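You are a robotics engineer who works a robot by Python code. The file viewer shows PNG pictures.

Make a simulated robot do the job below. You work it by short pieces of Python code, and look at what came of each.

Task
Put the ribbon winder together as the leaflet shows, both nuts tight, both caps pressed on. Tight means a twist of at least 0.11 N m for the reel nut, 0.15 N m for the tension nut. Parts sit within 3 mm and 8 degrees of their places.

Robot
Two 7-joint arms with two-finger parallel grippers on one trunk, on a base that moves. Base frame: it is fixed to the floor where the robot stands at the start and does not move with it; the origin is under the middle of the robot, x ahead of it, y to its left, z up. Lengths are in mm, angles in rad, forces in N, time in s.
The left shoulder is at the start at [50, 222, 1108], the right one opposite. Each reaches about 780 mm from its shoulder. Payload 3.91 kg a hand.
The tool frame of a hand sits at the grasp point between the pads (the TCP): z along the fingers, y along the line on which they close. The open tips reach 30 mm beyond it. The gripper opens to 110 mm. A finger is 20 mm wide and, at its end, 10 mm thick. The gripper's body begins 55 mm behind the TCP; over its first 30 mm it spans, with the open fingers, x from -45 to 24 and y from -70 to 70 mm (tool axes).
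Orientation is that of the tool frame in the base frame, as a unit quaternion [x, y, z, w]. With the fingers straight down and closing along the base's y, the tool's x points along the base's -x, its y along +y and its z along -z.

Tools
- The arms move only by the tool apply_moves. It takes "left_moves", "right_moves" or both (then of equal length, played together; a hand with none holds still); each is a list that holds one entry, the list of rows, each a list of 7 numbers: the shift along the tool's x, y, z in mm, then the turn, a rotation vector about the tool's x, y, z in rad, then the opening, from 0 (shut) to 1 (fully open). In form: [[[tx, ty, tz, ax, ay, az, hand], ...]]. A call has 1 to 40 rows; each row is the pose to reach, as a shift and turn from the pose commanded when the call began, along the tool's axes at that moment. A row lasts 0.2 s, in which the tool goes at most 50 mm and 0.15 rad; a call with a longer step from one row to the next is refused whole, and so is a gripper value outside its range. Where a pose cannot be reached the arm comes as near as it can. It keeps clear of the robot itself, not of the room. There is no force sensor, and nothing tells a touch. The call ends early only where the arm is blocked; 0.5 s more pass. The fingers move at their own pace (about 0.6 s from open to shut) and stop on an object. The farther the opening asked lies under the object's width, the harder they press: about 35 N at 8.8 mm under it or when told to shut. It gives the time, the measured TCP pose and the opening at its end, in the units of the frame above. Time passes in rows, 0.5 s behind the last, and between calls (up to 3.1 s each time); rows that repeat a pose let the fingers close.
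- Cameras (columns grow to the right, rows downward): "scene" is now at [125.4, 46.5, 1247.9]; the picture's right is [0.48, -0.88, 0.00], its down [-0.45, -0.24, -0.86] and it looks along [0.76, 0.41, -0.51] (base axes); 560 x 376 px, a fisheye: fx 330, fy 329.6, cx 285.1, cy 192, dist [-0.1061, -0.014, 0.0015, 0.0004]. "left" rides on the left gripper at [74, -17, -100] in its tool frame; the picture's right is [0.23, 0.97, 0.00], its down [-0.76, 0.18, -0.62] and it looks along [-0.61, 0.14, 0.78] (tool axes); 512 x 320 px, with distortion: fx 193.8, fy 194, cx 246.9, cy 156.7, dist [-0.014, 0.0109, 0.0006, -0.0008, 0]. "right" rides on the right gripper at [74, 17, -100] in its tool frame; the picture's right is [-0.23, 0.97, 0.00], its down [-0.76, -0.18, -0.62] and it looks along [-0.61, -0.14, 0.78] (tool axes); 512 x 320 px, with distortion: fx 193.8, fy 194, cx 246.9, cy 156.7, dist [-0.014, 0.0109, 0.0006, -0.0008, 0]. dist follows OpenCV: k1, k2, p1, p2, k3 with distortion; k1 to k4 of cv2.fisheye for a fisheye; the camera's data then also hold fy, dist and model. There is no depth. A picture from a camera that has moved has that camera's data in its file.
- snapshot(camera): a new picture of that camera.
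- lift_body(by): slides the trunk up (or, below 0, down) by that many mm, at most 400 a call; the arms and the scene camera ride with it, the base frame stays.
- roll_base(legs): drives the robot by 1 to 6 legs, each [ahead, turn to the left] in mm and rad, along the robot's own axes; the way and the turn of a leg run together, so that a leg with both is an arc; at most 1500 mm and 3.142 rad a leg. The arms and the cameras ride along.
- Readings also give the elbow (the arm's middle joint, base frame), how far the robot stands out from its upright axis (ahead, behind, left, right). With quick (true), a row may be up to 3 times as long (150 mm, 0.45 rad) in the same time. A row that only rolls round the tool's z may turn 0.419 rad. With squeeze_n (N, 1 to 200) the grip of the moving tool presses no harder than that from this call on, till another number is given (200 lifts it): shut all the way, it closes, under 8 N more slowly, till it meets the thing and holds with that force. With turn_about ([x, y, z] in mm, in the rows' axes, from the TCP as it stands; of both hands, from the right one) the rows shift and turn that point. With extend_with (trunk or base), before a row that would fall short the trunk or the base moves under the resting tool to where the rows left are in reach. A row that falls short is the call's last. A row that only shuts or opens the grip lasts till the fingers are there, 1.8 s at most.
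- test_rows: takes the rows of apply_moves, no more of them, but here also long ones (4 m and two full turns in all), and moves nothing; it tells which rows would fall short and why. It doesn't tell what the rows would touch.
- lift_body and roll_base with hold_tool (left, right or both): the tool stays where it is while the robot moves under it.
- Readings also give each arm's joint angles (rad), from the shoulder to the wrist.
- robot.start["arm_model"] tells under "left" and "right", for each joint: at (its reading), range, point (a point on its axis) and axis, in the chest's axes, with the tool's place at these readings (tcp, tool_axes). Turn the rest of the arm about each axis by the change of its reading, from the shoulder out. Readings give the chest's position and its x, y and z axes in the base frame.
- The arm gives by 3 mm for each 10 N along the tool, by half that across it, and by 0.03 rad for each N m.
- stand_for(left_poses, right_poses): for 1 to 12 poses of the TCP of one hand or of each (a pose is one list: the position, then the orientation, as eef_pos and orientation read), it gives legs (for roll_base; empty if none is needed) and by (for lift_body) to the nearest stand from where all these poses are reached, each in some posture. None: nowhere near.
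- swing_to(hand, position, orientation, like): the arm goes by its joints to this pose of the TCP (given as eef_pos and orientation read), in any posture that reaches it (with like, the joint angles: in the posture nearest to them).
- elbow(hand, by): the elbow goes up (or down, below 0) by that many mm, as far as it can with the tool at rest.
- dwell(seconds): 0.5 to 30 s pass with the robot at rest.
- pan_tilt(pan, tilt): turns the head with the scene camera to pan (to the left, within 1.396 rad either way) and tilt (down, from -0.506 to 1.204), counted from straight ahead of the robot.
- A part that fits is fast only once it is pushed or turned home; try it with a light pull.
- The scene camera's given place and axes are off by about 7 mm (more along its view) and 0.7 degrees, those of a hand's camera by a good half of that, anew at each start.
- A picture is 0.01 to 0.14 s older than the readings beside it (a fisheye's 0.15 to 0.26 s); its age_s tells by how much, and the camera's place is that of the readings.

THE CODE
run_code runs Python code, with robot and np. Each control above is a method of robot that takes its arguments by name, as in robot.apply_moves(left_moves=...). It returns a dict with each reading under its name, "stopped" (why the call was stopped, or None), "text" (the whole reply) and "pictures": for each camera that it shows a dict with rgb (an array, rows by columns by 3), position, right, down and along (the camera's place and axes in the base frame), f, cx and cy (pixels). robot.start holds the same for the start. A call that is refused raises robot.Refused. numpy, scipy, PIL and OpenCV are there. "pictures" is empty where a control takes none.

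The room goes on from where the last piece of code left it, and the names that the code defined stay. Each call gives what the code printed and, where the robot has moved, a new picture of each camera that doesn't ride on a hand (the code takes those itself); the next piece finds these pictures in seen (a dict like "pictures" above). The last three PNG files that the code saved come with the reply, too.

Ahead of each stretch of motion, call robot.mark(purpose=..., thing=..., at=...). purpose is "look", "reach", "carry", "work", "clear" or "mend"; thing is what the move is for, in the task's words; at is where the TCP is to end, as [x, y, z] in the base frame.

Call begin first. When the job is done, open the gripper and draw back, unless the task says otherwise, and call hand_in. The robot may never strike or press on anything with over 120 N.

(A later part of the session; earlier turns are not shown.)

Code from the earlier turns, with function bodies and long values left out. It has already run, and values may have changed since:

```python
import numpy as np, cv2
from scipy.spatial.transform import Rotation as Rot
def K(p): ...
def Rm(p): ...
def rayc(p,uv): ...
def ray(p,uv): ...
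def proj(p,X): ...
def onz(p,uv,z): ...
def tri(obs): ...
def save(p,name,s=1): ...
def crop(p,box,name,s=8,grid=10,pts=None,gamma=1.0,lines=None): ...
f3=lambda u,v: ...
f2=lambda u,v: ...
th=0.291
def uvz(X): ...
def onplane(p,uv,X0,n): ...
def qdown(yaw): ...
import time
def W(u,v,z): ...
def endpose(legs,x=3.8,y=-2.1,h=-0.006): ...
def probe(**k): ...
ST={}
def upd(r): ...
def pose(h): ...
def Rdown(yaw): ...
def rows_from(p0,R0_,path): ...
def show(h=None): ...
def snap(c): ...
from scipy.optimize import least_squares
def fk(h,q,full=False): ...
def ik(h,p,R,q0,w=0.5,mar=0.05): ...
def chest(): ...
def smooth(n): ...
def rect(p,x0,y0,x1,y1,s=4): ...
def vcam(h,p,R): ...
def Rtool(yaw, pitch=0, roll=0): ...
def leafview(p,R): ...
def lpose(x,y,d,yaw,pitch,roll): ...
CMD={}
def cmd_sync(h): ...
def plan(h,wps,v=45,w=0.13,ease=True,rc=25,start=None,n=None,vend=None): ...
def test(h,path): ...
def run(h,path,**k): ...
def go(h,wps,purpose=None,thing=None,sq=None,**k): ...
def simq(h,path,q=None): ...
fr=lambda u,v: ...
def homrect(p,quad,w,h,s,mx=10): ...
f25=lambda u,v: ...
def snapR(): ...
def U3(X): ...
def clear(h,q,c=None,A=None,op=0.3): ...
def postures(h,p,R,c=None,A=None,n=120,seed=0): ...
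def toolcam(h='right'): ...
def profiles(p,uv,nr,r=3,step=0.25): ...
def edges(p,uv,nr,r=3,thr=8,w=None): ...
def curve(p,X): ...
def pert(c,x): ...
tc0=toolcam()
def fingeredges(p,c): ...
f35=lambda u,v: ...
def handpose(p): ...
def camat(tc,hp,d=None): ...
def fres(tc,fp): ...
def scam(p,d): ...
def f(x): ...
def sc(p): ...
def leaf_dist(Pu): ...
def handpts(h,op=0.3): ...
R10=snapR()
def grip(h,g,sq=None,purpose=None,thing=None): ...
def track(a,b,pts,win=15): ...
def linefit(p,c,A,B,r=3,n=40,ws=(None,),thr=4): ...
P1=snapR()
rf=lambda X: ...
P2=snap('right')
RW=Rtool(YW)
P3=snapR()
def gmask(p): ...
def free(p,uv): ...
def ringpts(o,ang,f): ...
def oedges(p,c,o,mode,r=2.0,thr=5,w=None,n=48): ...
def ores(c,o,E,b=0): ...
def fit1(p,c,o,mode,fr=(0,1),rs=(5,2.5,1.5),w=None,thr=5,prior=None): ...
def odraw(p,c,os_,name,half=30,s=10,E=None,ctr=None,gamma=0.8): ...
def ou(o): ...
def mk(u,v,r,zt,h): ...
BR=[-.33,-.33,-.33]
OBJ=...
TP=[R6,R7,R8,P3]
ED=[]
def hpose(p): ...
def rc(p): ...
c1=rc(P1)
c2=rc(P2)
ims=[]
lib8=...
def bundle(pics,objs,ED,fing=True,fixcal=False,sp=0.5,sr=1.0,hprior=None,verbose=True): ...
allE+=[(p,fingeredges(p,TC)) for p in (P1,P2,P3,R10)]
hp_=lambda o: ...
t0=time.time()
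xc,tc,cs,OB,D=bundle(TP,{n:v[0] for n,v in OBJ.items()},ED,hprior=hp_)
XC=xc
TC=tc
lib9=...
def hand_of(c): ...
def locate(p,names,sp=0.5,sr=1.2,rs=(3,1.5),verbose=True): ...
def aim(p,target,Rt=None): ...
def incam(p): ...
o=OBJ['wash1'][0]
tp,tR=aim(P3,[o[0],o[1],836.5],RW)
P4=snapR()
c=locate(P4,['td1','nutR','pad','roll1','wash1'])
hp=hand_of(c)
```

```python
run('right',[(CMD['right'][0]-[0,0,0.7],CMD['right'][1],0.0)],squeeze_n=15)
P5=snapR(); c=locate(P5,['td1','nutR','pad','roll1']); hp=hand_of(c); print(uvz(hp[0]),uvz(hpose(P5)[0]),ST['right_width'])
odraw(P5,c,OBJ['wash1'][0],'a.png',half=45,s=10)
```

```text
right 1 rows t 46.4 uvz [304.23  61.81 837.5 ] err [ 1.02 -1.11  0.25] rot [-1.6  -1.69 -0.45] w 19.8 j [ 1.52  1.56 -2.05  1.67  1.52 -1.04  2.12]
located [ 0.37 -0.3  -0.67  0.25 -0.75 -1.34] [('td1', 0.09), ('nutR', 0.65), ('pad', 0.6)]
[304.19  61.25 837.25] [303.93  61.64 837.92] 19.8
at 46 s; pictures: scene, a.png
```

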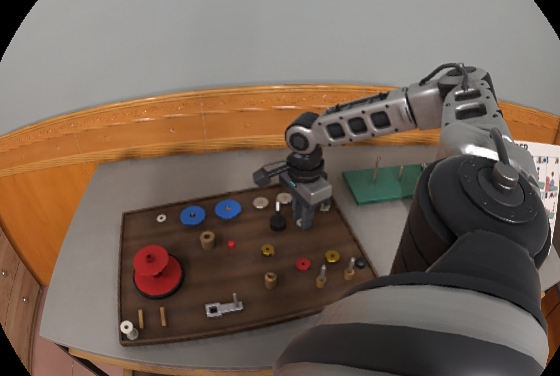

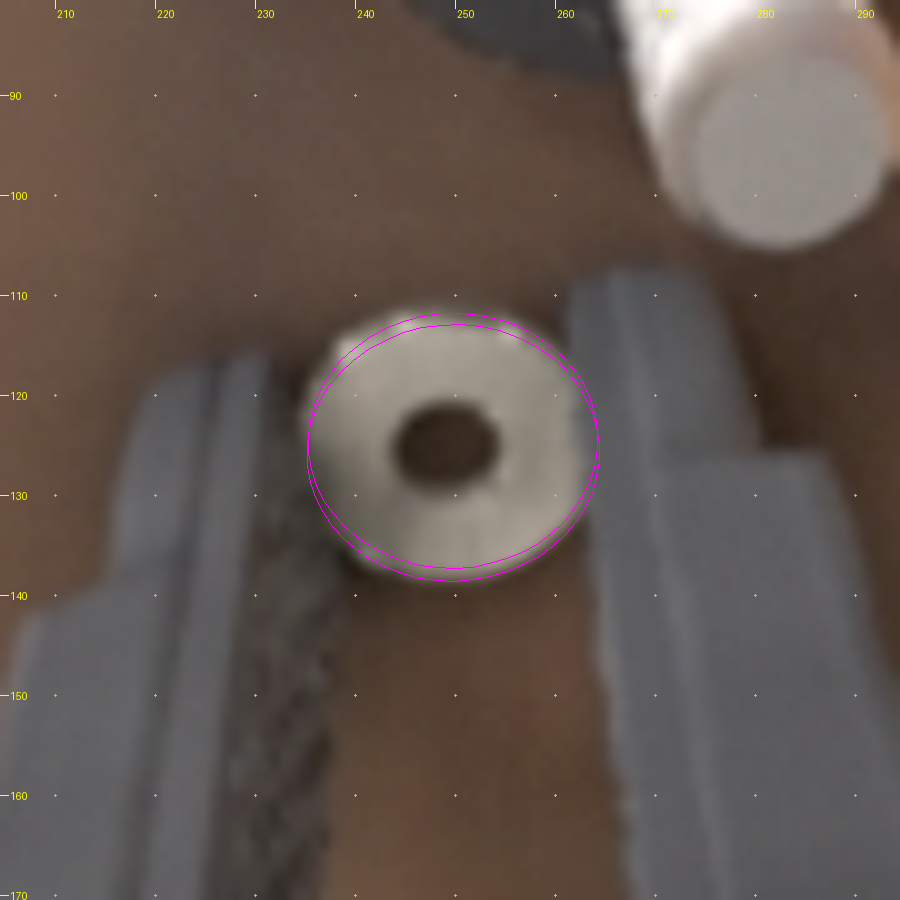

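```python
FLOOR=807.25
cp,cR=CMD['right'][:2]
go('right',[(cp+[0,0,60],None,0),(W(360,-40,945),None,0),(W(385,-85,955),None,0)],'carry','washer',rc=40)
P6=snapR()
go('right',[(W(414.3,-133,953),None,0)],'carry','washer',v=30)
P7=snapR()
save(np.vstack([P6['rgb'][:215,100:420],P7['rgb'][:215,100:420]]),'a.png',4)
```

```text
right 7 rows t 48.2 uvz [384.41 -87.68 954.9 ] err [ 0.2  -2.73 -0.1 ] rot [ 1.82  1.2  -0.46] w 19.7 j [ 1.69  1.79 -1.77  1.31  1.57 -1.48  1.53]
right 4 rows t 49.4 uvz [ 413.96 -135.05  952.1 ] err [ 0.26 -2.06 -0.9 ] rot [ 1.82  1.2  -0.46] w 19.7 j [ 1.67  1.72 -1.78  1.02  1.62 -1.46  1.31]
at 49 s; pictures: scene, a.png
```

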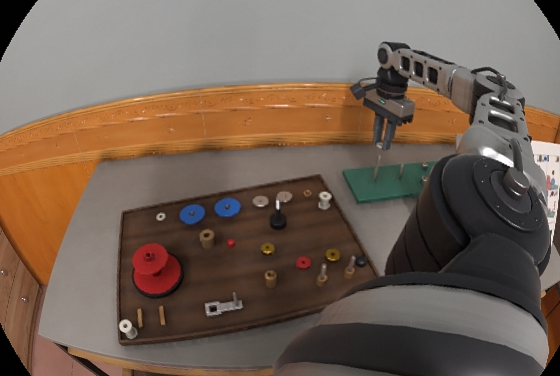

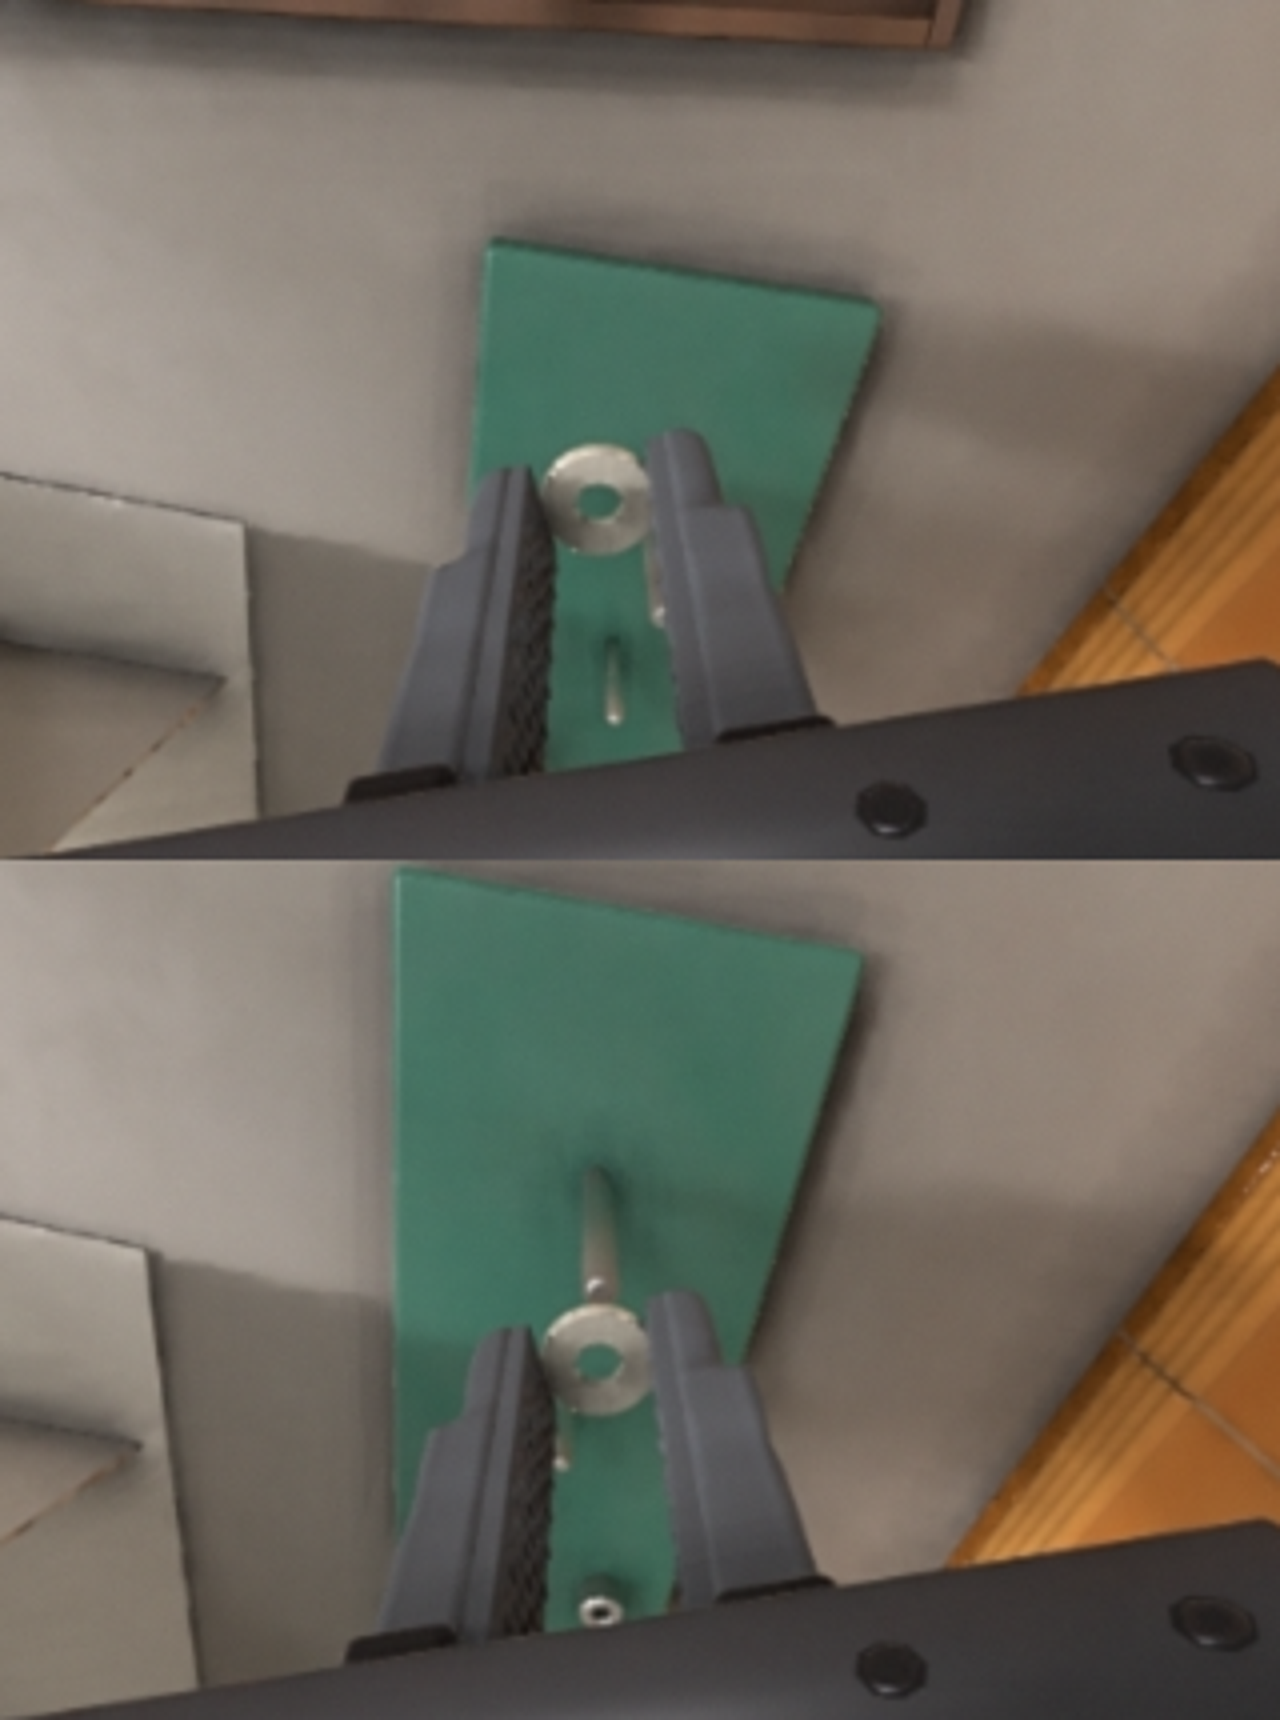

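```python
lib10=r'''
# lines: o=[x,y,ang,ztop,h], mode=('line',s0,s1); the body lies to the left of the direction ang
_ringpts,_oedges=ringpts,oedges
def linepts(o,s,f): return np.c_[o[0]+s*np.cos(o[2]),o[1]+s*np.sin(o[2]),o[3]-o[4]*f]
HELD={}
def heldmask(p,cyls):
    m=gmask(p).copy(); c=incam(p); a=np.linspace(0,2*np.pi,40)
    for o in cyls:
        uv=np.vstack([proj(c,ringpts(o,a,np.full(40,f))) for f in(0,1)]); t=np.zeros_like(m)
        cv2.fillConvexPoly(t,cv2.convexHull(np.round(uv).astype(np.int32)),1); m|=cv2.dilate(t,np.ones((5,5),np.uint8))
    p['_m']=m
def oedges(p,c,o,mode,r=2.0,thr=5,w=None,n=48):
    if isinstance(mode,str): return _oedges(p,c,o,mode,r,thr,w,n)
    s=np.linspace(mode[1],mode[2],60); nout=np.array([np.sin(o[2]),-np.cos(o[2]),0])
    f=np.full(60,1. if (c['position']-[o[0],o[1],0])@nout>0 else 0.)
    X=linepts(o,s,f)
    fr_=((X-c['position'])@Rm(c)[2])>30
    if fr_.sum()<12: return None
    s,f,X=s[fr_],f[fr_],X[fr_]
    uv,nr=curve(c,X); nr=nr*np.sign((nr*(proj(c,X+nout*.3)-uv)).sum(1))[:,None]
    k=free(p,uv)
    if k.sum()<10: return None
    s,f,uv,nr=s[k],f[k],uv[k],nr[k]
    e,ok=edges(p,uv,nr,r=r,thr=thr,w=w)
    return [s[ok],f[ok],nr[ok],e[ok],'line'] if ok.sum()>=10 else None
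def ores(c,o,E,b=0):
    return ((proj(c,(linepts if len(E)>4 else ringpts)(o,E[0],E[1]))-E[3])*E[2]).sum(1)+b
def mkl(u,v,ang,z,h): return np.r_[W(u,v,0)[:2],ang+th,z,h]
def rob(e,s=0.3): return s*np.sign(e)*np.sqrt(np.log1p((e/s)**2))
def bundle2(pics,names,PRI,extra=None,sp=0.5,sr=1.0,rs=(3,1.5),verbose=True,store=True,skip=()):
    """adjust poses of pics and the things names (priors PRI[name]=5 sigmas)"""
    HPs=[hpose(p) for p in pics]; npc=len(pics); o0=np.array([OBJ[n][0] for n in names]); S=np.array([PRI[n] for n in names],float)
    x=np.zeros(6*npc+6*len(names))
    def unpack(x):
        D=x[:6*npc].reshape(-1,6); Z=x[6*npc:].reshape(-1,6); return D,np.c_[o0+Z[:,:5]*S,Z[:,5]*0.2],Z
    for r in rs:
        D,Ob,Z=unpack(x); ED=[]
        for i,p in enumerate(pics):
            c=camat(TC,HPs[i],D[i])
            for j,n in enumerate(names):
                if (i,n) in skip: continue
                E=oedges(p,c,Ob[j],OBJ[n][1],r=r,w=OBJ[n][2],thr=3)
                if E is not None: ED.append((i,j,E))
        def f(x):
            D,Ob,Z=unpack(x); cs=[camat(TC,HPs[i],D[i]) for i in range(npc)]
            r_=[(D/[sp,sp,sp,sr,sr,sr]).ravel(),Z.ravel()]
            if extra: r_.append(np.array(extra(dict(zip(names,Ob)))))
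            for i,j,E in ED: r_.append(rob(ores(cs[i],Ob[j],E,Ob[j,5]))/0.55)
            return np.concatenate(r_)
        s=least_squares(f,x,max_nfev=12); x=s.x
    D,Ob,Z=unpack(x); sd=np.sqrt(np.diag(np.linalg.pinv(s.jac.T@s.jac)))[6*npc:].reshape(-1,6)[:,:5]*S
    cs=[camat(TC,HPs[i],D[i]) for i in range(npc)]
    if verbose:
        print(D)
        for j,n in enumerate(names): print(n,ou(Ob[j]),sd[j,:4],[(i,len(E[0]),round(float(np.median(np.abs(ores(cs[i],Ob[j],E,Ob[j,5])))),2)) for i,jj,E in ED if jj==j])
    if store:
        for p,c in zip(pics,cs): p['cal']=c
        for n,o in zip(names,Ob): OBJ[n]=(o[:5],)+tuple(OBJ[n][1:])
    return cs,dict(zip(names,Ob)),[(i,names[j],E) for i,j,E in ED]
'''
open('lib10.py','w').write(lib10); exec(lib10)
# washer in the hand
for p in (P5,P6,P7):
    p.pop('_m',None); c=incam(p); o,E,m=fit1(p,c,[0,0,10.74,-30+2.3,2.3],'sil',fr=(0,1,2),w=BR if p is P5 else [-.8,0,-.2],rs=(2.5,1.5))
    h_,E2,m2=fit1(p,c,[o[0],o[1],4.3,-30+1.15,-0.0],'top',fr=(0,1,2),w=[.8,0,.2],rs=(2.5,1.5)); print(o,m,h_,m2)
WH=o.copy()
for p in (P6,P7): heldmask(p,[WH])
ph=0.092; ax=np.array([np.sin(ph),-np.cos(ph)]); lat=np.array([np.cos(ph),np.sin(ph)]); p1=np.array([415.5,-134.3])
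pp=lambda a,b:p1+ax*a+lat*b
RG=[-1,1,0]; GR=[1,-1,0]
OBJ.update(post1=(mk(*p1,3.9,891.5,60),'rod',RG),post2=(mk(*pp(75,0),2.5,856,28),'rod',RG),
  s1=(mk(*pp(137.4,-28.2),8.5,828,14),'far',[-.8,0,-.2]),s2=(mk(*pp(172.7,27.6),8.5,828,14),'far',[-.8,0,-.2]),
  eF=(mkl(*pp(0,-59.5),ph-np.pi/2,812.5,13),('line',-60,250),GR),eB=(mkl(*pp(0,59.5),ph+np.pi/2,812.5,13),('line',-250,60),GR),eL=(mkl(*pp(-66.4,0),ph+np.pi,812.5,13),('line',-52,52),GR))
PRI=dict(post1=(2,2,.3,3,.01),post2=(2,2,.4,3,.01),s1=(3,3,1,3,.01),s2=(3,3,1,3,.01),eF=(2,2,.02,3,1),eB=(2,2,.02,3,1),eL=(2,2,.02,3,1))
def platecon(o):
    a=o['eF'][2]; d=np.array([np.cos(a),np.sin(a)]); n=np.array([-d[1],d[0]]); rel=lambda k:o[k][:2]-o['post1'][:2]
    return [(o['eB'][2]-a-np.pi)/.0005,(o['eL'][2]-a-1.5*np.pi)/.0005,(o['eF'][3]-o['eB'][3])/.05,(o['eF'][3]-o['eL'][3])/.05,(o['eF'][4]-o['eB'][4])/.05,(o['eF'][4]-o['eL'][4])/.05,
      (rel('eF')@n+rel('eB')@n)/.3,rel('post2')@n/.1,(o['s1'][3]-o['s2'][3])/.05,(o['s1'][2]-o['s2'][2])/.05,
      (rel('s1')@d/(rel('post2')@d)-137.4/75.1)/.01,(rel('s2')@d/(rel('post2')@d)-172.7/75.1)/.012,(rel('s1')@n+rel('s2')@n)/.5]
PL=['post1','post2','s1','s2','eF','eB','eL']
PP=[P1,P2,P6,P7]
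cs,Ob,ED2=bundle2(PP,PL,PRI,extra=platecon,rs=(4,2,1.5),store=False)
save(np.vstack([np.hstack([np.array(crop(PP[i],(180,0,350,200),None,s=4,grid=0,pts=np.vstack([E[3] for k,n,E in ED2 if k==i]))) for i in ii]) for ii in((0,1),(2,3))]),'a.png')
```

```text
[  0.76  -0.33  10.63 -27.7    2.3 ] 0.12854683287036306 [  0.63  -0.08   3.97 -28.85  -0.  ] 0.055402347366701715
[  0.43   0.01  10.89 -27.7    2.3 ] 0.08098542744748133 [  0.17   0.16   3.76 -28.85  -0.  ] 0.13321289516156642
[  0.4    0.04  10.92 -27.7    2.3 ] 0.04967608690472369 [  0.23   0.05   3.86 -28.85  -0.  ] 0.1275313557134235
[[-0.78  0.16 -0.19 -0.2  -0.11 -0.11]
 [ 0.09 -0.49 -0.43  0.31 -0.16  0.25]
 [-0.16  0.7   0.34  0.2  -0.05  0.05]
 [ 0.91 -0.23  0.21 -0.28 -0.3   0.08]]
post1 [ 415.48 -134.66    3.99  891.02   60.      0.04] [0.37 0.45 0.16 1.  ] [(0, 54, 0.12), (1, 50, 0.11), (3, 34, 0.17)]
post2 [ 421.79 -208.64    2.99  855.58   28.      0.1 ] [0.43 0.64 0.22 0.91] [(0, 51, 0.2), (1, 52, 0.13), (2, 55, 0.21), (3, 17, 0.06)]
s1 [ 399.12 -272.03    8.79  828.22   14.     -0.07] [0.61 1.08 0.36 1.16] [(0, 16, 0.32)]
s2 [ 457.75 -302.92    8.79  828.22   14.      0.11] [0.77 1.1  0.36 1.16] [(0, 28, 0.07), (1, 28, 0.13)]
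eF [ 356.33 -139.76   -1.2   813.51   12.57    0.16] [0.81 1.87 0.   1.18] [(0, 25, 0.11), (1, 30, 0.1), (2, 13, 0.14), (3, 32, 0.14)]
eB [ 474.26 -128.87    1.95  813.5    12.57   -0.24] [0.87 1.87 0.   1.18] [(0, 44, 0.14), (1, 47, 0.12), (2, 16, 0.15), (3, 21, 0.13)]
eL [409.65 -71.15   3.52 813.51  12.56  -0.11] [1.86 0.8  0.   1.18] [(1, 41, 0.11), (2, 60, 0.22), (3, 57, 0.09)]
at 49 s; pictures: a.png
```

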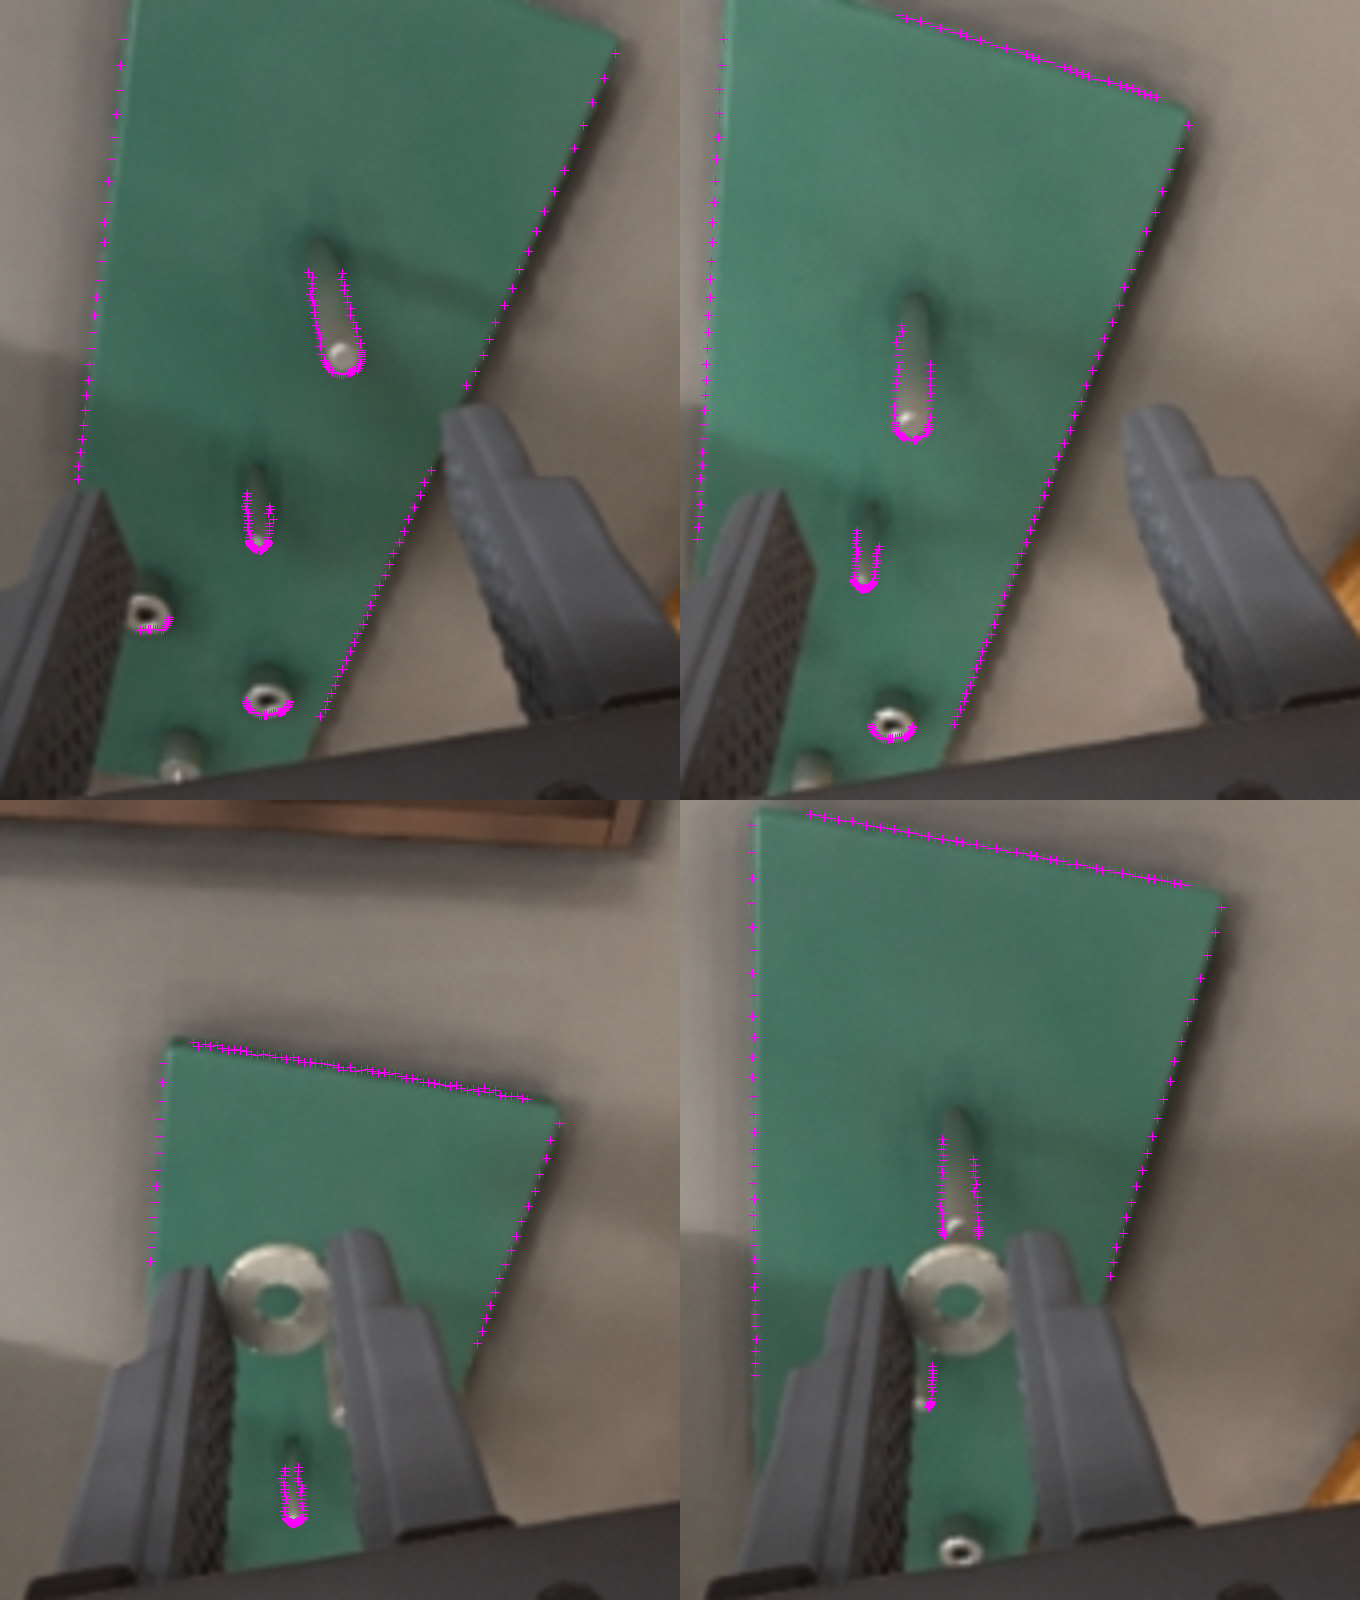

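```python
for p,c in zip(PP,cs): p['cal']=c
for n in PL: OBJ[n]=(Ob[n][:5],)+OBJ[n][1:]
FLIP=Rot.from_quat([0,1,0,0])
def heldworld(p,pt):
    hp,hR=hand_of(rc(p)); return hp+(hR*FLIP.inv()).apply(pt)
def aimheld(p,pt,target,Rt):
    """command that brings the held point pt (flipped tool frame) to target, hand turned to Rt"""
    return aim(p,np.array(target)-(Rt*FLIP.inv()).apply(pt),Rt)
def report(p,pt,target):
    X=heldworld(p,pt); hp,hR=hand_of(rc(p)); d=(hR*FLIP.inv()).inv().apply(np.r_[target[:2],X[2]]-X)
    print('held at',uvz(X),'target minus held, hand axes',d[:2],'tilt',(hR*FLIP.inv()).apply([0,0,1000])[:2],'cmd-actual',p['cmd'][0]-hp)
pt=np.array([0.35,0.04,-30]); o=OBJ['post1'][0]
report(P7,pt,o)
tp,tR=aimheld(P7,pt,[o[0],o[1],895.5],RW)
go('right',[(tp,tR,0)],'carry','washer',v=15)
P8=snapR(); heldmask(P8,[WH]); c=locate(P8,PL); report(P8,pt,o)
odraw(P8,c,o,'a.png',half=40,s=12,ctr=(249,115))
```

```text
held at [ 414.78 -134.77  922.19] target minus held, hand axes [0.22 0.67] tilt [ 1.75 -1.13] cmd-actual [-0.75  1.36  0.81]
right 3 rows t 50.5 uvz [ 414.46 -134.78  925.5 ] err [ 0.08 -2.   -0.81] rot [-0.47  0.06  0.06] w 19.7 j [ 1.62  1.7  -1.87  0.99  1.7  -1.36  1.29]
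located [ 0.3   0.13  0.23  0.16 -0.21  0.06] [('eF', 0.11), ('eB', 0.11), ('eL', 1.42)]
held at [ 415.48 -134.79  895.62] target minus held, hand axes [-0.12  0.06] tilt [1.74 0.05] cmd-actual [-0.84  1.48  0.69]
at 50 s; pictures: scene, a.png
```

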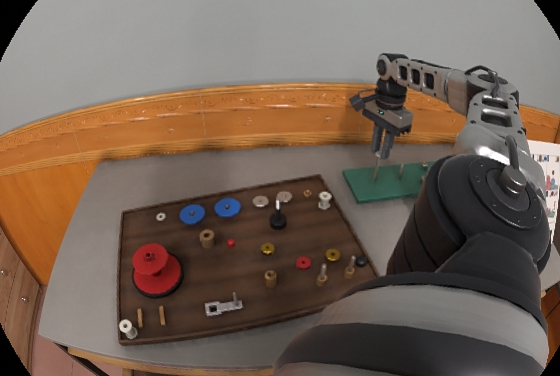

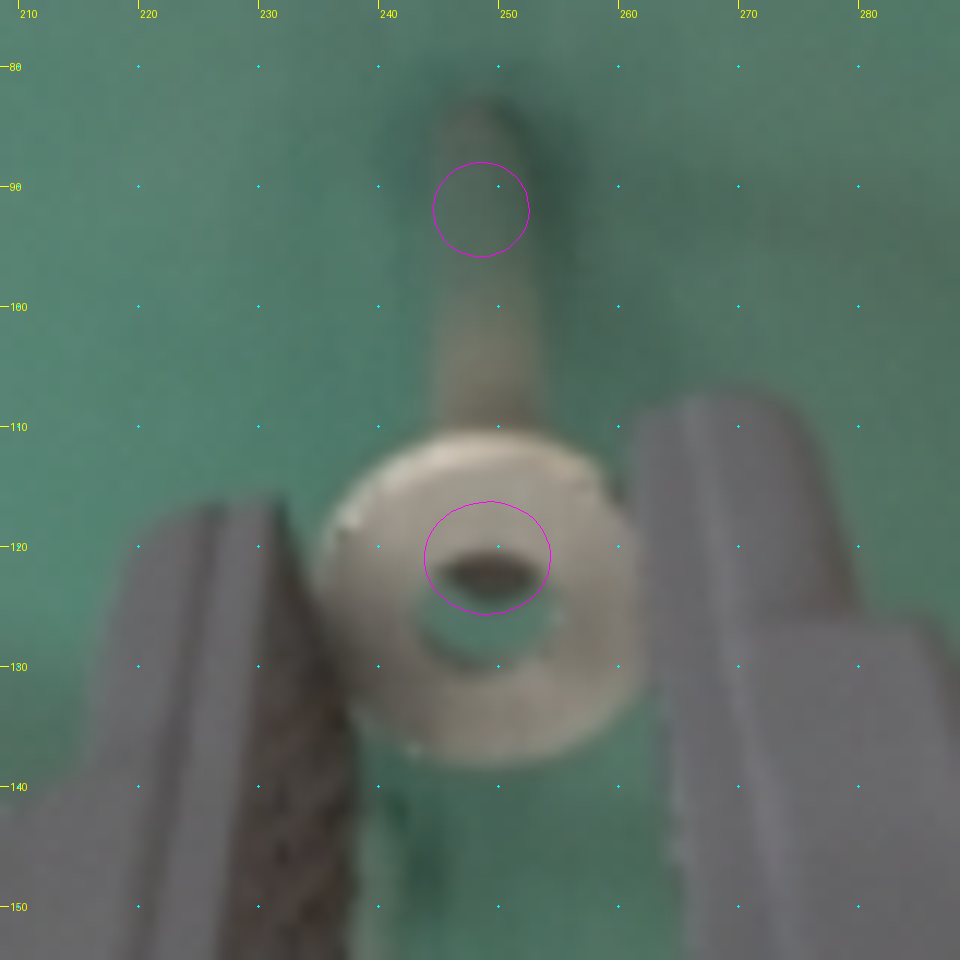

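```python
lib11=r'''
def locate(p,names,sp=0.6,sr=1.0,rs=(3,1.5),verbose=True):
    hp=hpose(p); d=np.zeros(6)
    for r in rs:
        c=camat(TC,hp,d); Es=[]
        for n in names:
            o,mode,w=OBJ[n]; E=oedges(p,c,o,mode,r=r,w=w,thr=3)
            if E is not None and len(E[0])>11: Es.append((n,o,E))
        def f(x):
            c=camat(TC,hp,x[:6]); r_=[x[:6]/[sp,sp,sp,sr,sr,sr],x[6:]/0.2]
            for (n,o,E),b in zip(Es,x[6:]): r_.append(rob(ores(c,o,E,b),0.4)/0.6)
            return np.concatenate(r_)
        s=least_squares(f,np.r_[d,np.zeros(len(Es))]); d=s.x[:6]
    p['cal']=camat(TC,hp,d)
    if verbose: print('located',d,[(n,len(E[0]),round(float(np.median(ores(p['cal'],o,E))),2)) for n,o,E in Es])
    return p['cal']
'''
open('lib11.py','w').write(lib11); exec(lib11)
c=locate(P8,PL); report(P8,pt,o)
def vprof(p,x,y0,y1,w=1):
    a=p['rgb'][y0:y1,x-w:x+w+1].astype(float).mean(1); print(x,[(y0+i,)+tuple(int(v) for v in r) for i,r in enumerate(a)])
vprof(P8,249,117,133)
print(proj(c,ringpts(o,np.linspace(0,6.28,60),np.zeros(60)))[:,1].max())
E=oedges(P8,c,*OBJ['eL'][:2],w=GR)
crop(P8,(170,0,350,200),'a.png',s=6,lines=[proj(c,linepts(OBJ[n][0],np.linspace(*OBJ[n][1][1:],20),np.zeros(20))) for n in('eL','eF','eB')]+[proj(c,ringpts(OBJ[n][0],np.linspace(0,6.28,60),np.zeros(60))) for n in ('post1','post2')])
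```

```text
located [ 0.6  -0.76  0.14 -0.19 -0.22  0.04] [('post1', 15, 0.02), ('post2', 13, -0.15), ('eF', 33, -0.01), ('eB', 19, 0.08), ('eL', 53, -0.11)]
held at [ 415.5  -135.73  895.53] target minus held, hand axes [-0.97  0.46] tilt [1.74 0.4 ] cmd-actual [-1.13  2.37  0.78]
249 [(117, 135, 129, 117), (118, 133, 127, 115), (119, 132, 127, 115), (120, 118, 112, 102), (121, 73, 67, 59), (122, 50, 45, 39), (123, 47, 47, 40), (124, 46, 54, 46), (125, 56, 77, 66), (126, 62, 93, 80), (127, 61, 96, 82), (128, 64, 94, 81), (129, 67, 87, 75), (130, 73, 80, 70), (131, 92, 92, 82), (132, 107, 104, 94)]
124.70240815086093
at 50 s; pictures: a.png
```

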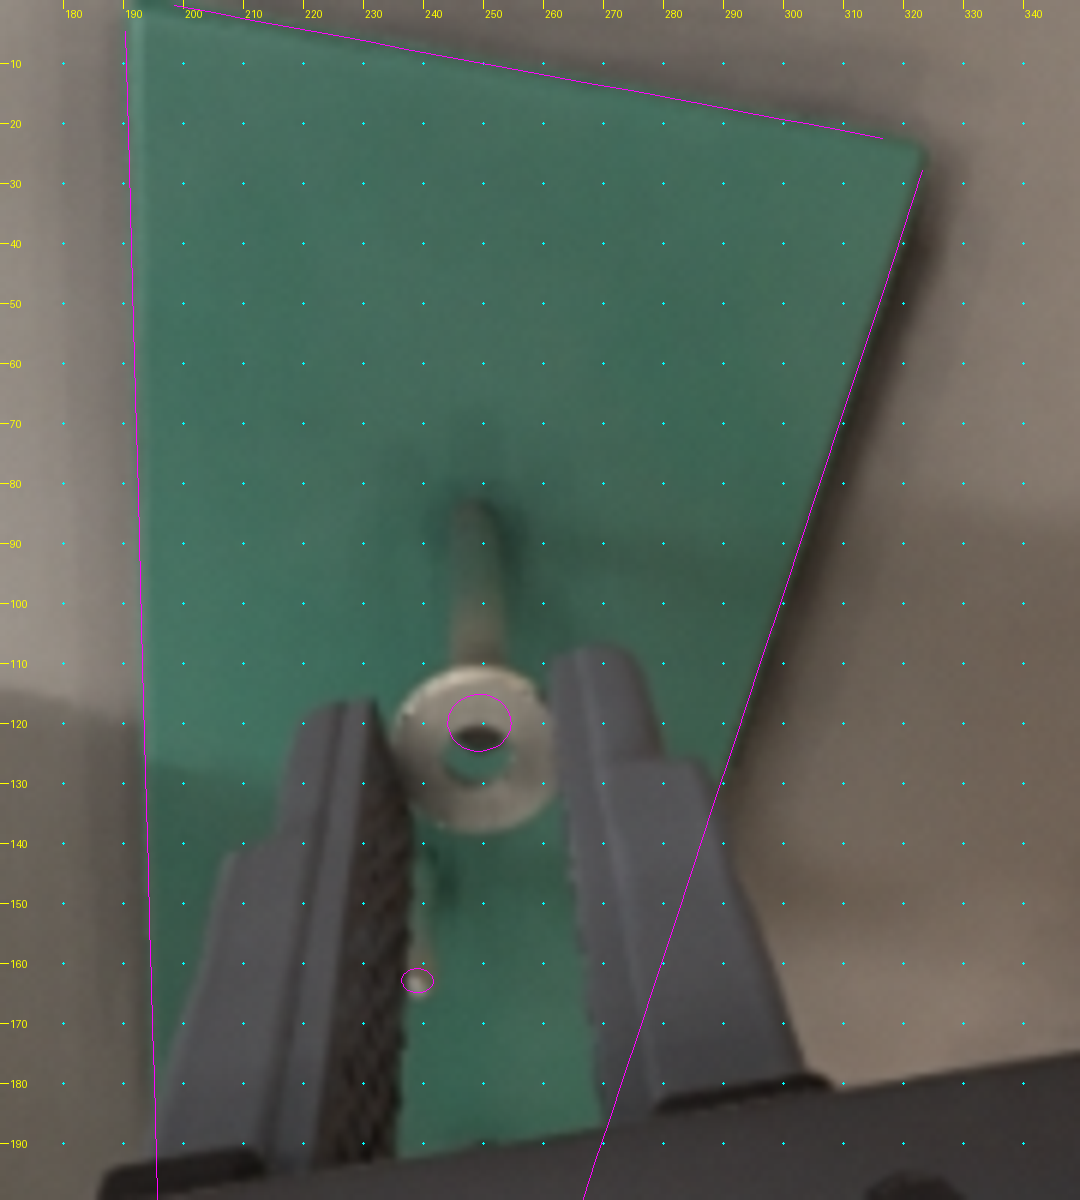

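```python
tp,tR=aimheld(P8,pt,[o[0],o[1],895],RW)
robot.mark(purpose='carry',thing='washer',at=list(tp-[0,0,80]))
run('right',[(tp,tR,0),(tp-[0,0,3],tR,0),(tp-[0,0,7],tR,0),(tp-[0,0,11],tR,0)])
P9=snapR(); heldmask(P9,[WH]); c=locate(P9,PL); report(P9,pt,o)
odraw(P9,c,o,'a.png',half=40,s=12,ctr=(249,115))
```

```text
right 4 rows t 51.6 uvz [ 414.76 -133.41  914.5 ] err [ 0.36 -1.6  -0.28] rot [ 1.76  2.84 -1.18] w 19.7 j [ 1.61  1.68 -1.91  0.99  1.74 -1.32  1.29]
located [ 0.92 -0.45  0.09 -0.16 -0.31 -0.29] [('eF', 33, -0.03), ('eB', 18, 0.07), ('eL', 60, -0.1)]
held at [ 415.64 -133.97  883.99] target minus held, hand axes [ 0.54 -0.46] tilt [ 2.24 -1.05] cmd-actual [-1.16  1.7   0.78]
at 52 s; pictures: scene, a.png
```

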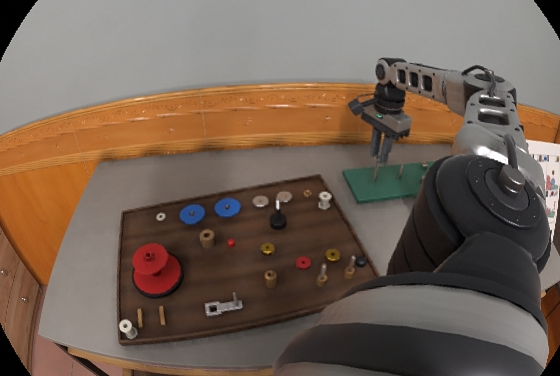

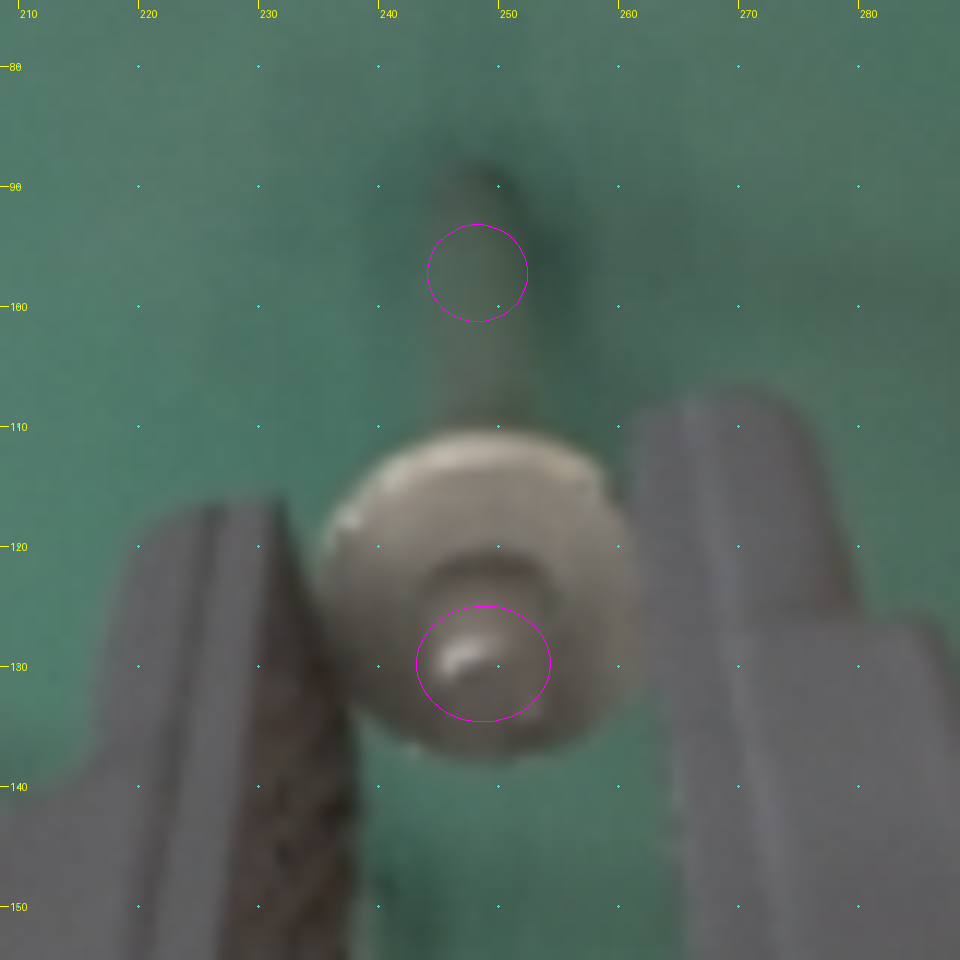

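```python
tp,tR=aimheld(P9,pt,[o[0],o[1],814.5],RW)
tp[:2]=(tp[:2]+CMD['right'][0][:2])/2
go('right',[(tp,tR,0)],'carry','washer',v=14)
P10=snapR(); heldmask(P10,[WH]); c=locate(P10,PL); report(P10,pt,o); print(clear('right',ST['right_joint angles']))
crop(P10,(190,70,310,200),'a.png',s=7)
```

```text
right 7 rows t 53.3 uvz [ 415.22 -132.92  845.6 ] err [ 0.68 -0.67  0.32] rot [ 4.91 -0.17 -1.88] w 19.7 j [ 1.42  1.55 -2.12  0.86  2.07 -1.05  1.19]
located [ 0.06 -0.81  0.87  0.08 -0.26  0.34] [('post1', 15, 0.19), ('eF', 29, 0.03), ('eB', 18, 0.24), ('eL', 60, -0.07)]
held at [ 415.35 -133.79  816.59] target minus held, hand axes [ 0.83 -0.28] tilt [-4.61 -3.37] cmd-actual [-0.64  1.34 -1.31]
[ 77.  29. 144. 112.]
at 53 s; pictures: scene, a.png
```

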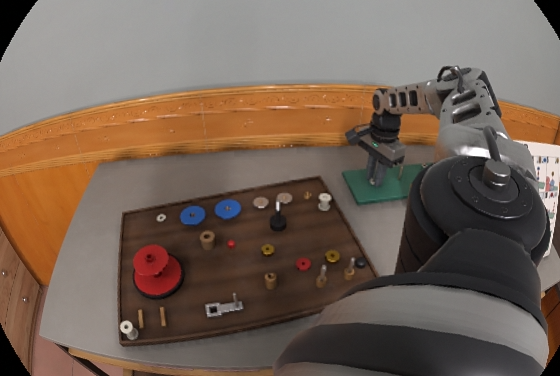

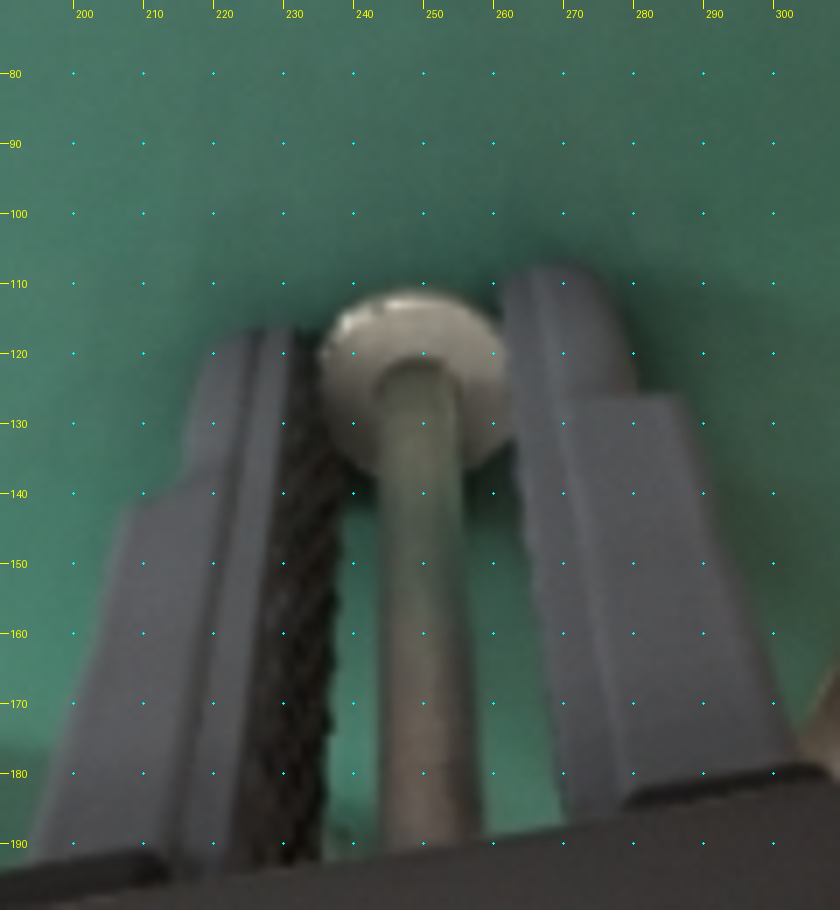

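```python
cp,cR=CMD['right'][:2]
robot.mark(purpose='clear',thing='washer',at=list(cp+[0,0,100]))
path=[(cp,cR,0.33),(cp,cR,0.33)]+plan('right',[(cp+[0,0,100],cR,0.36)],start=(cp,cR,0.33),v=40)
run('right',path)
P11=snapR(); c=locate(P11,PL)
R2_=Rtool(-0.6)
go('right',[(W(340,100,960),Rtool(-0.85),0.36),(W(335,350,915),R2_,0.33),(W(339.5,376.5,872),R2_,0.32)],'reach','washer',rc=60)
P12=snapR()
save(np.vstack([P11['rgb'][:215,60:450],P12['rgb'][:215,60:450]]),'a.png',3.5)
```

```text
right 6 rows t 55.2 uvz [ 415.49 -134.46  945.6 ] err [ 1.38 -2.07  0.32] rot [ 3.08  0.62 -1.89] w 39.7 j [ 1.58  1.71 -1.77  1.02  1.67 -1.41  1.31]
located [-0.71 -0.78 -0.33 -0.27 -0.24 -0.13] [('post1', 49, -0.09), ('post2', 51, -0.06), ('eF', 28, 0.02), ('eB', 29, 0.25), ('eL', 54, -0.17)]
right 14 rows t 58.6 uvz [337.82 375.78 871.2 ] err [-1.4  -1.18 -0.8 ] rot [ 0.31  1.98 -0.25] w 35.1 j [ 1.4   0.55 -1.74  0.68  1.68 -1.29  1.64]
at 59 s; pictures: scene, a.png
```

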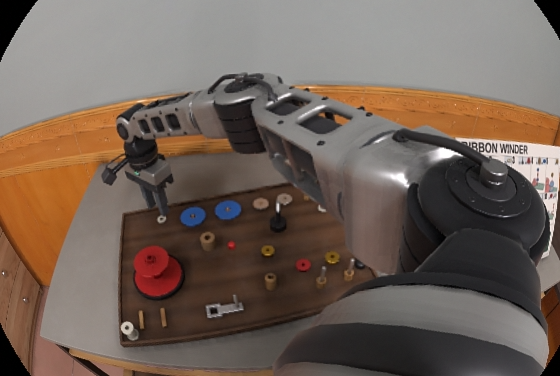

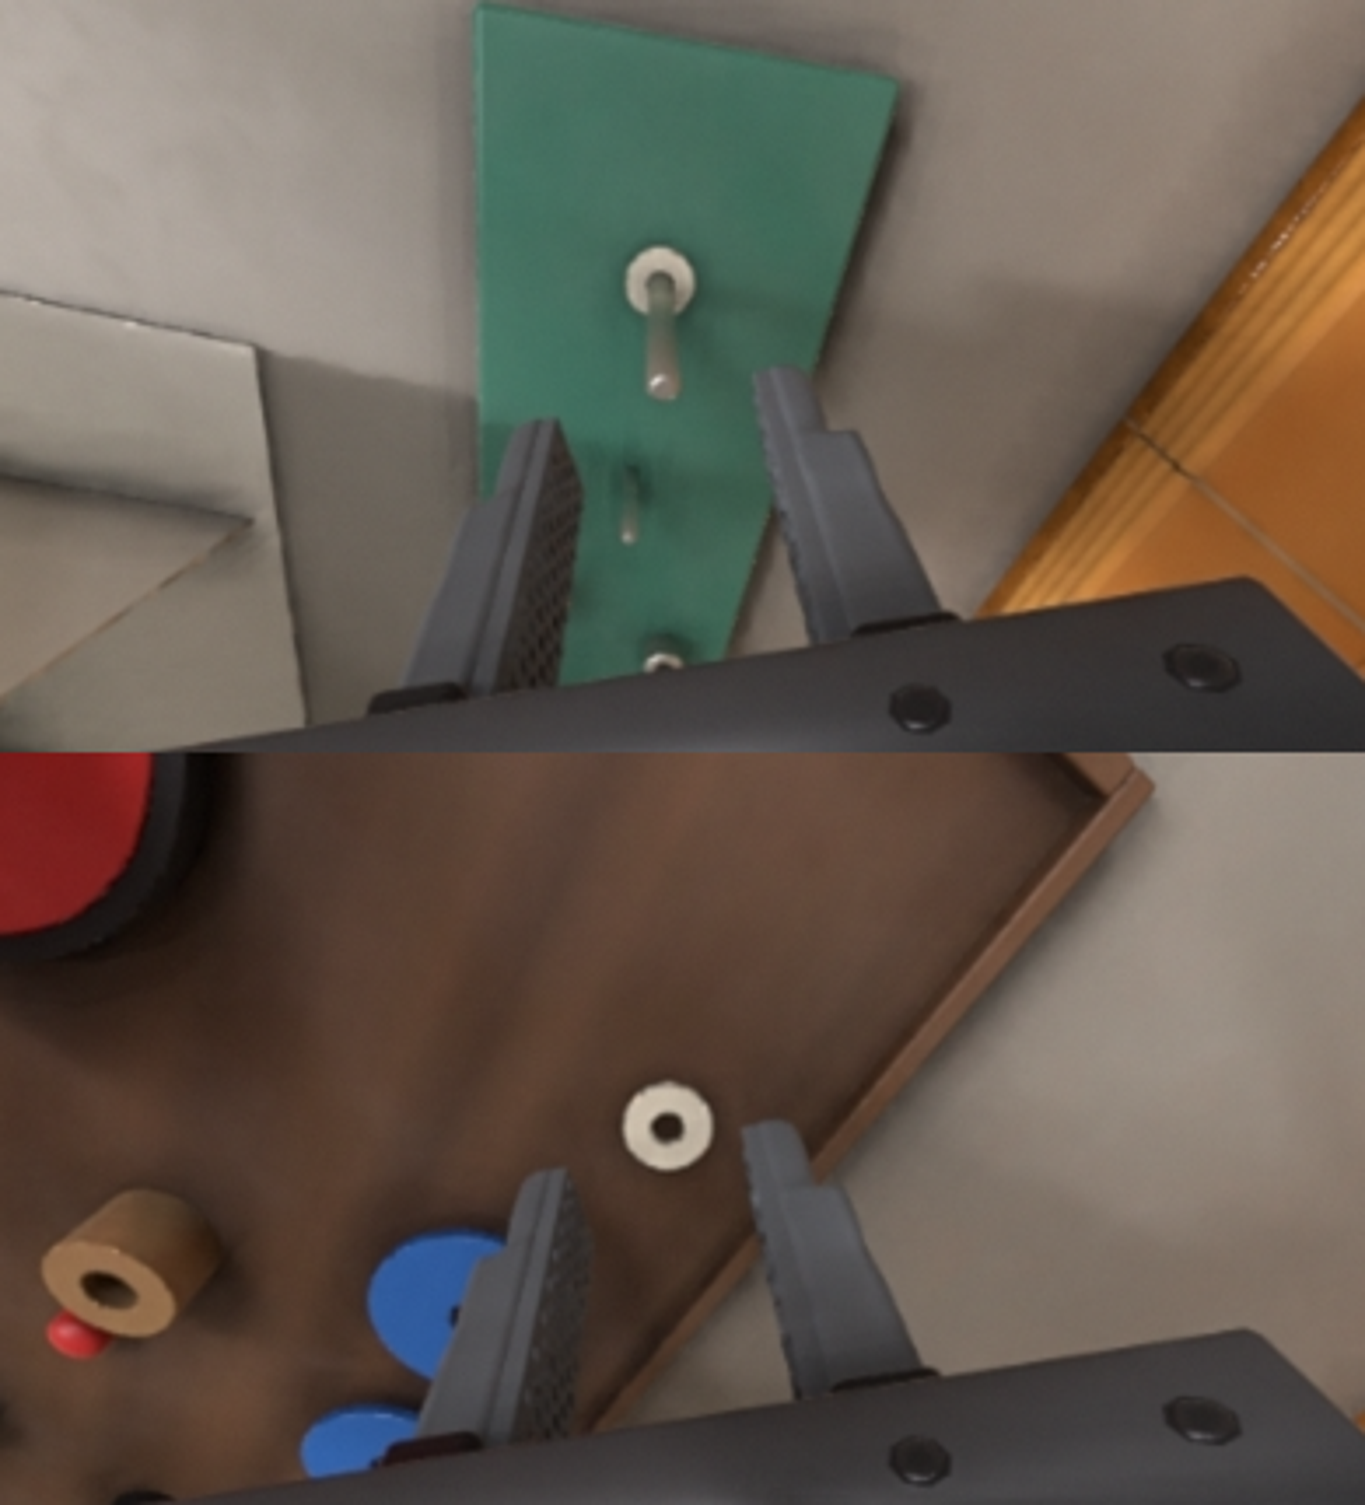

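```python
c=rc(P12); OBJ['wash2'][0][4]=2.3
o,E,m=fit1(P12,c,OBJ['wash2'][0],'sil',fr=(0,1,2),w=BR); print(ou(o),m)
h_,E2,m2=fit1(P12,c,[o[0],o[1],4,808.4,0],'top',fr=(0,1,2),w=[.33,.33,.33],rs=(2,1.5)); print(ou(h_))
tp,tR=aim(P12,[o[0],o[1],FLOOR+30-0.8],R2_)
go('right',[(tp,tR,0.3)],'reach','washer',v=18)
P13=snapR(); c=rc(P13); print(uvz(hpose(P13)[0]),P13['cmd'][0]-hpose(P13)[0])
print(fit1(P13,incam(P13),[0,0,10.74,-27.7,2.3],'sil',fr=(0,1,2),w=BR)[0])
crop(P13,(200,80,300,170),'a.png',s=8)
```

```text
[340.36 375.75  10.97 809.5    2.3 ] 0.10793988408638597
[340.39 375.68   4.08 808.4    0.  ]
right 4 rows t 59.7 uvz [341.31 375.25 839.  ] err [ 0.06 -1.15  1.84] rot [0.49 2.68 0.4 ] w 34.1 j [ 1.32  0.48 -1.72  0.53  1.69 -1.25  1.55]
[341.25 375.77 839.04] [ 0.15  0.67 -1.88]
[ -1.74  -0.09  10.73 -27.7    2.3 ]
at 60 s; pictures: scene, a.png
```

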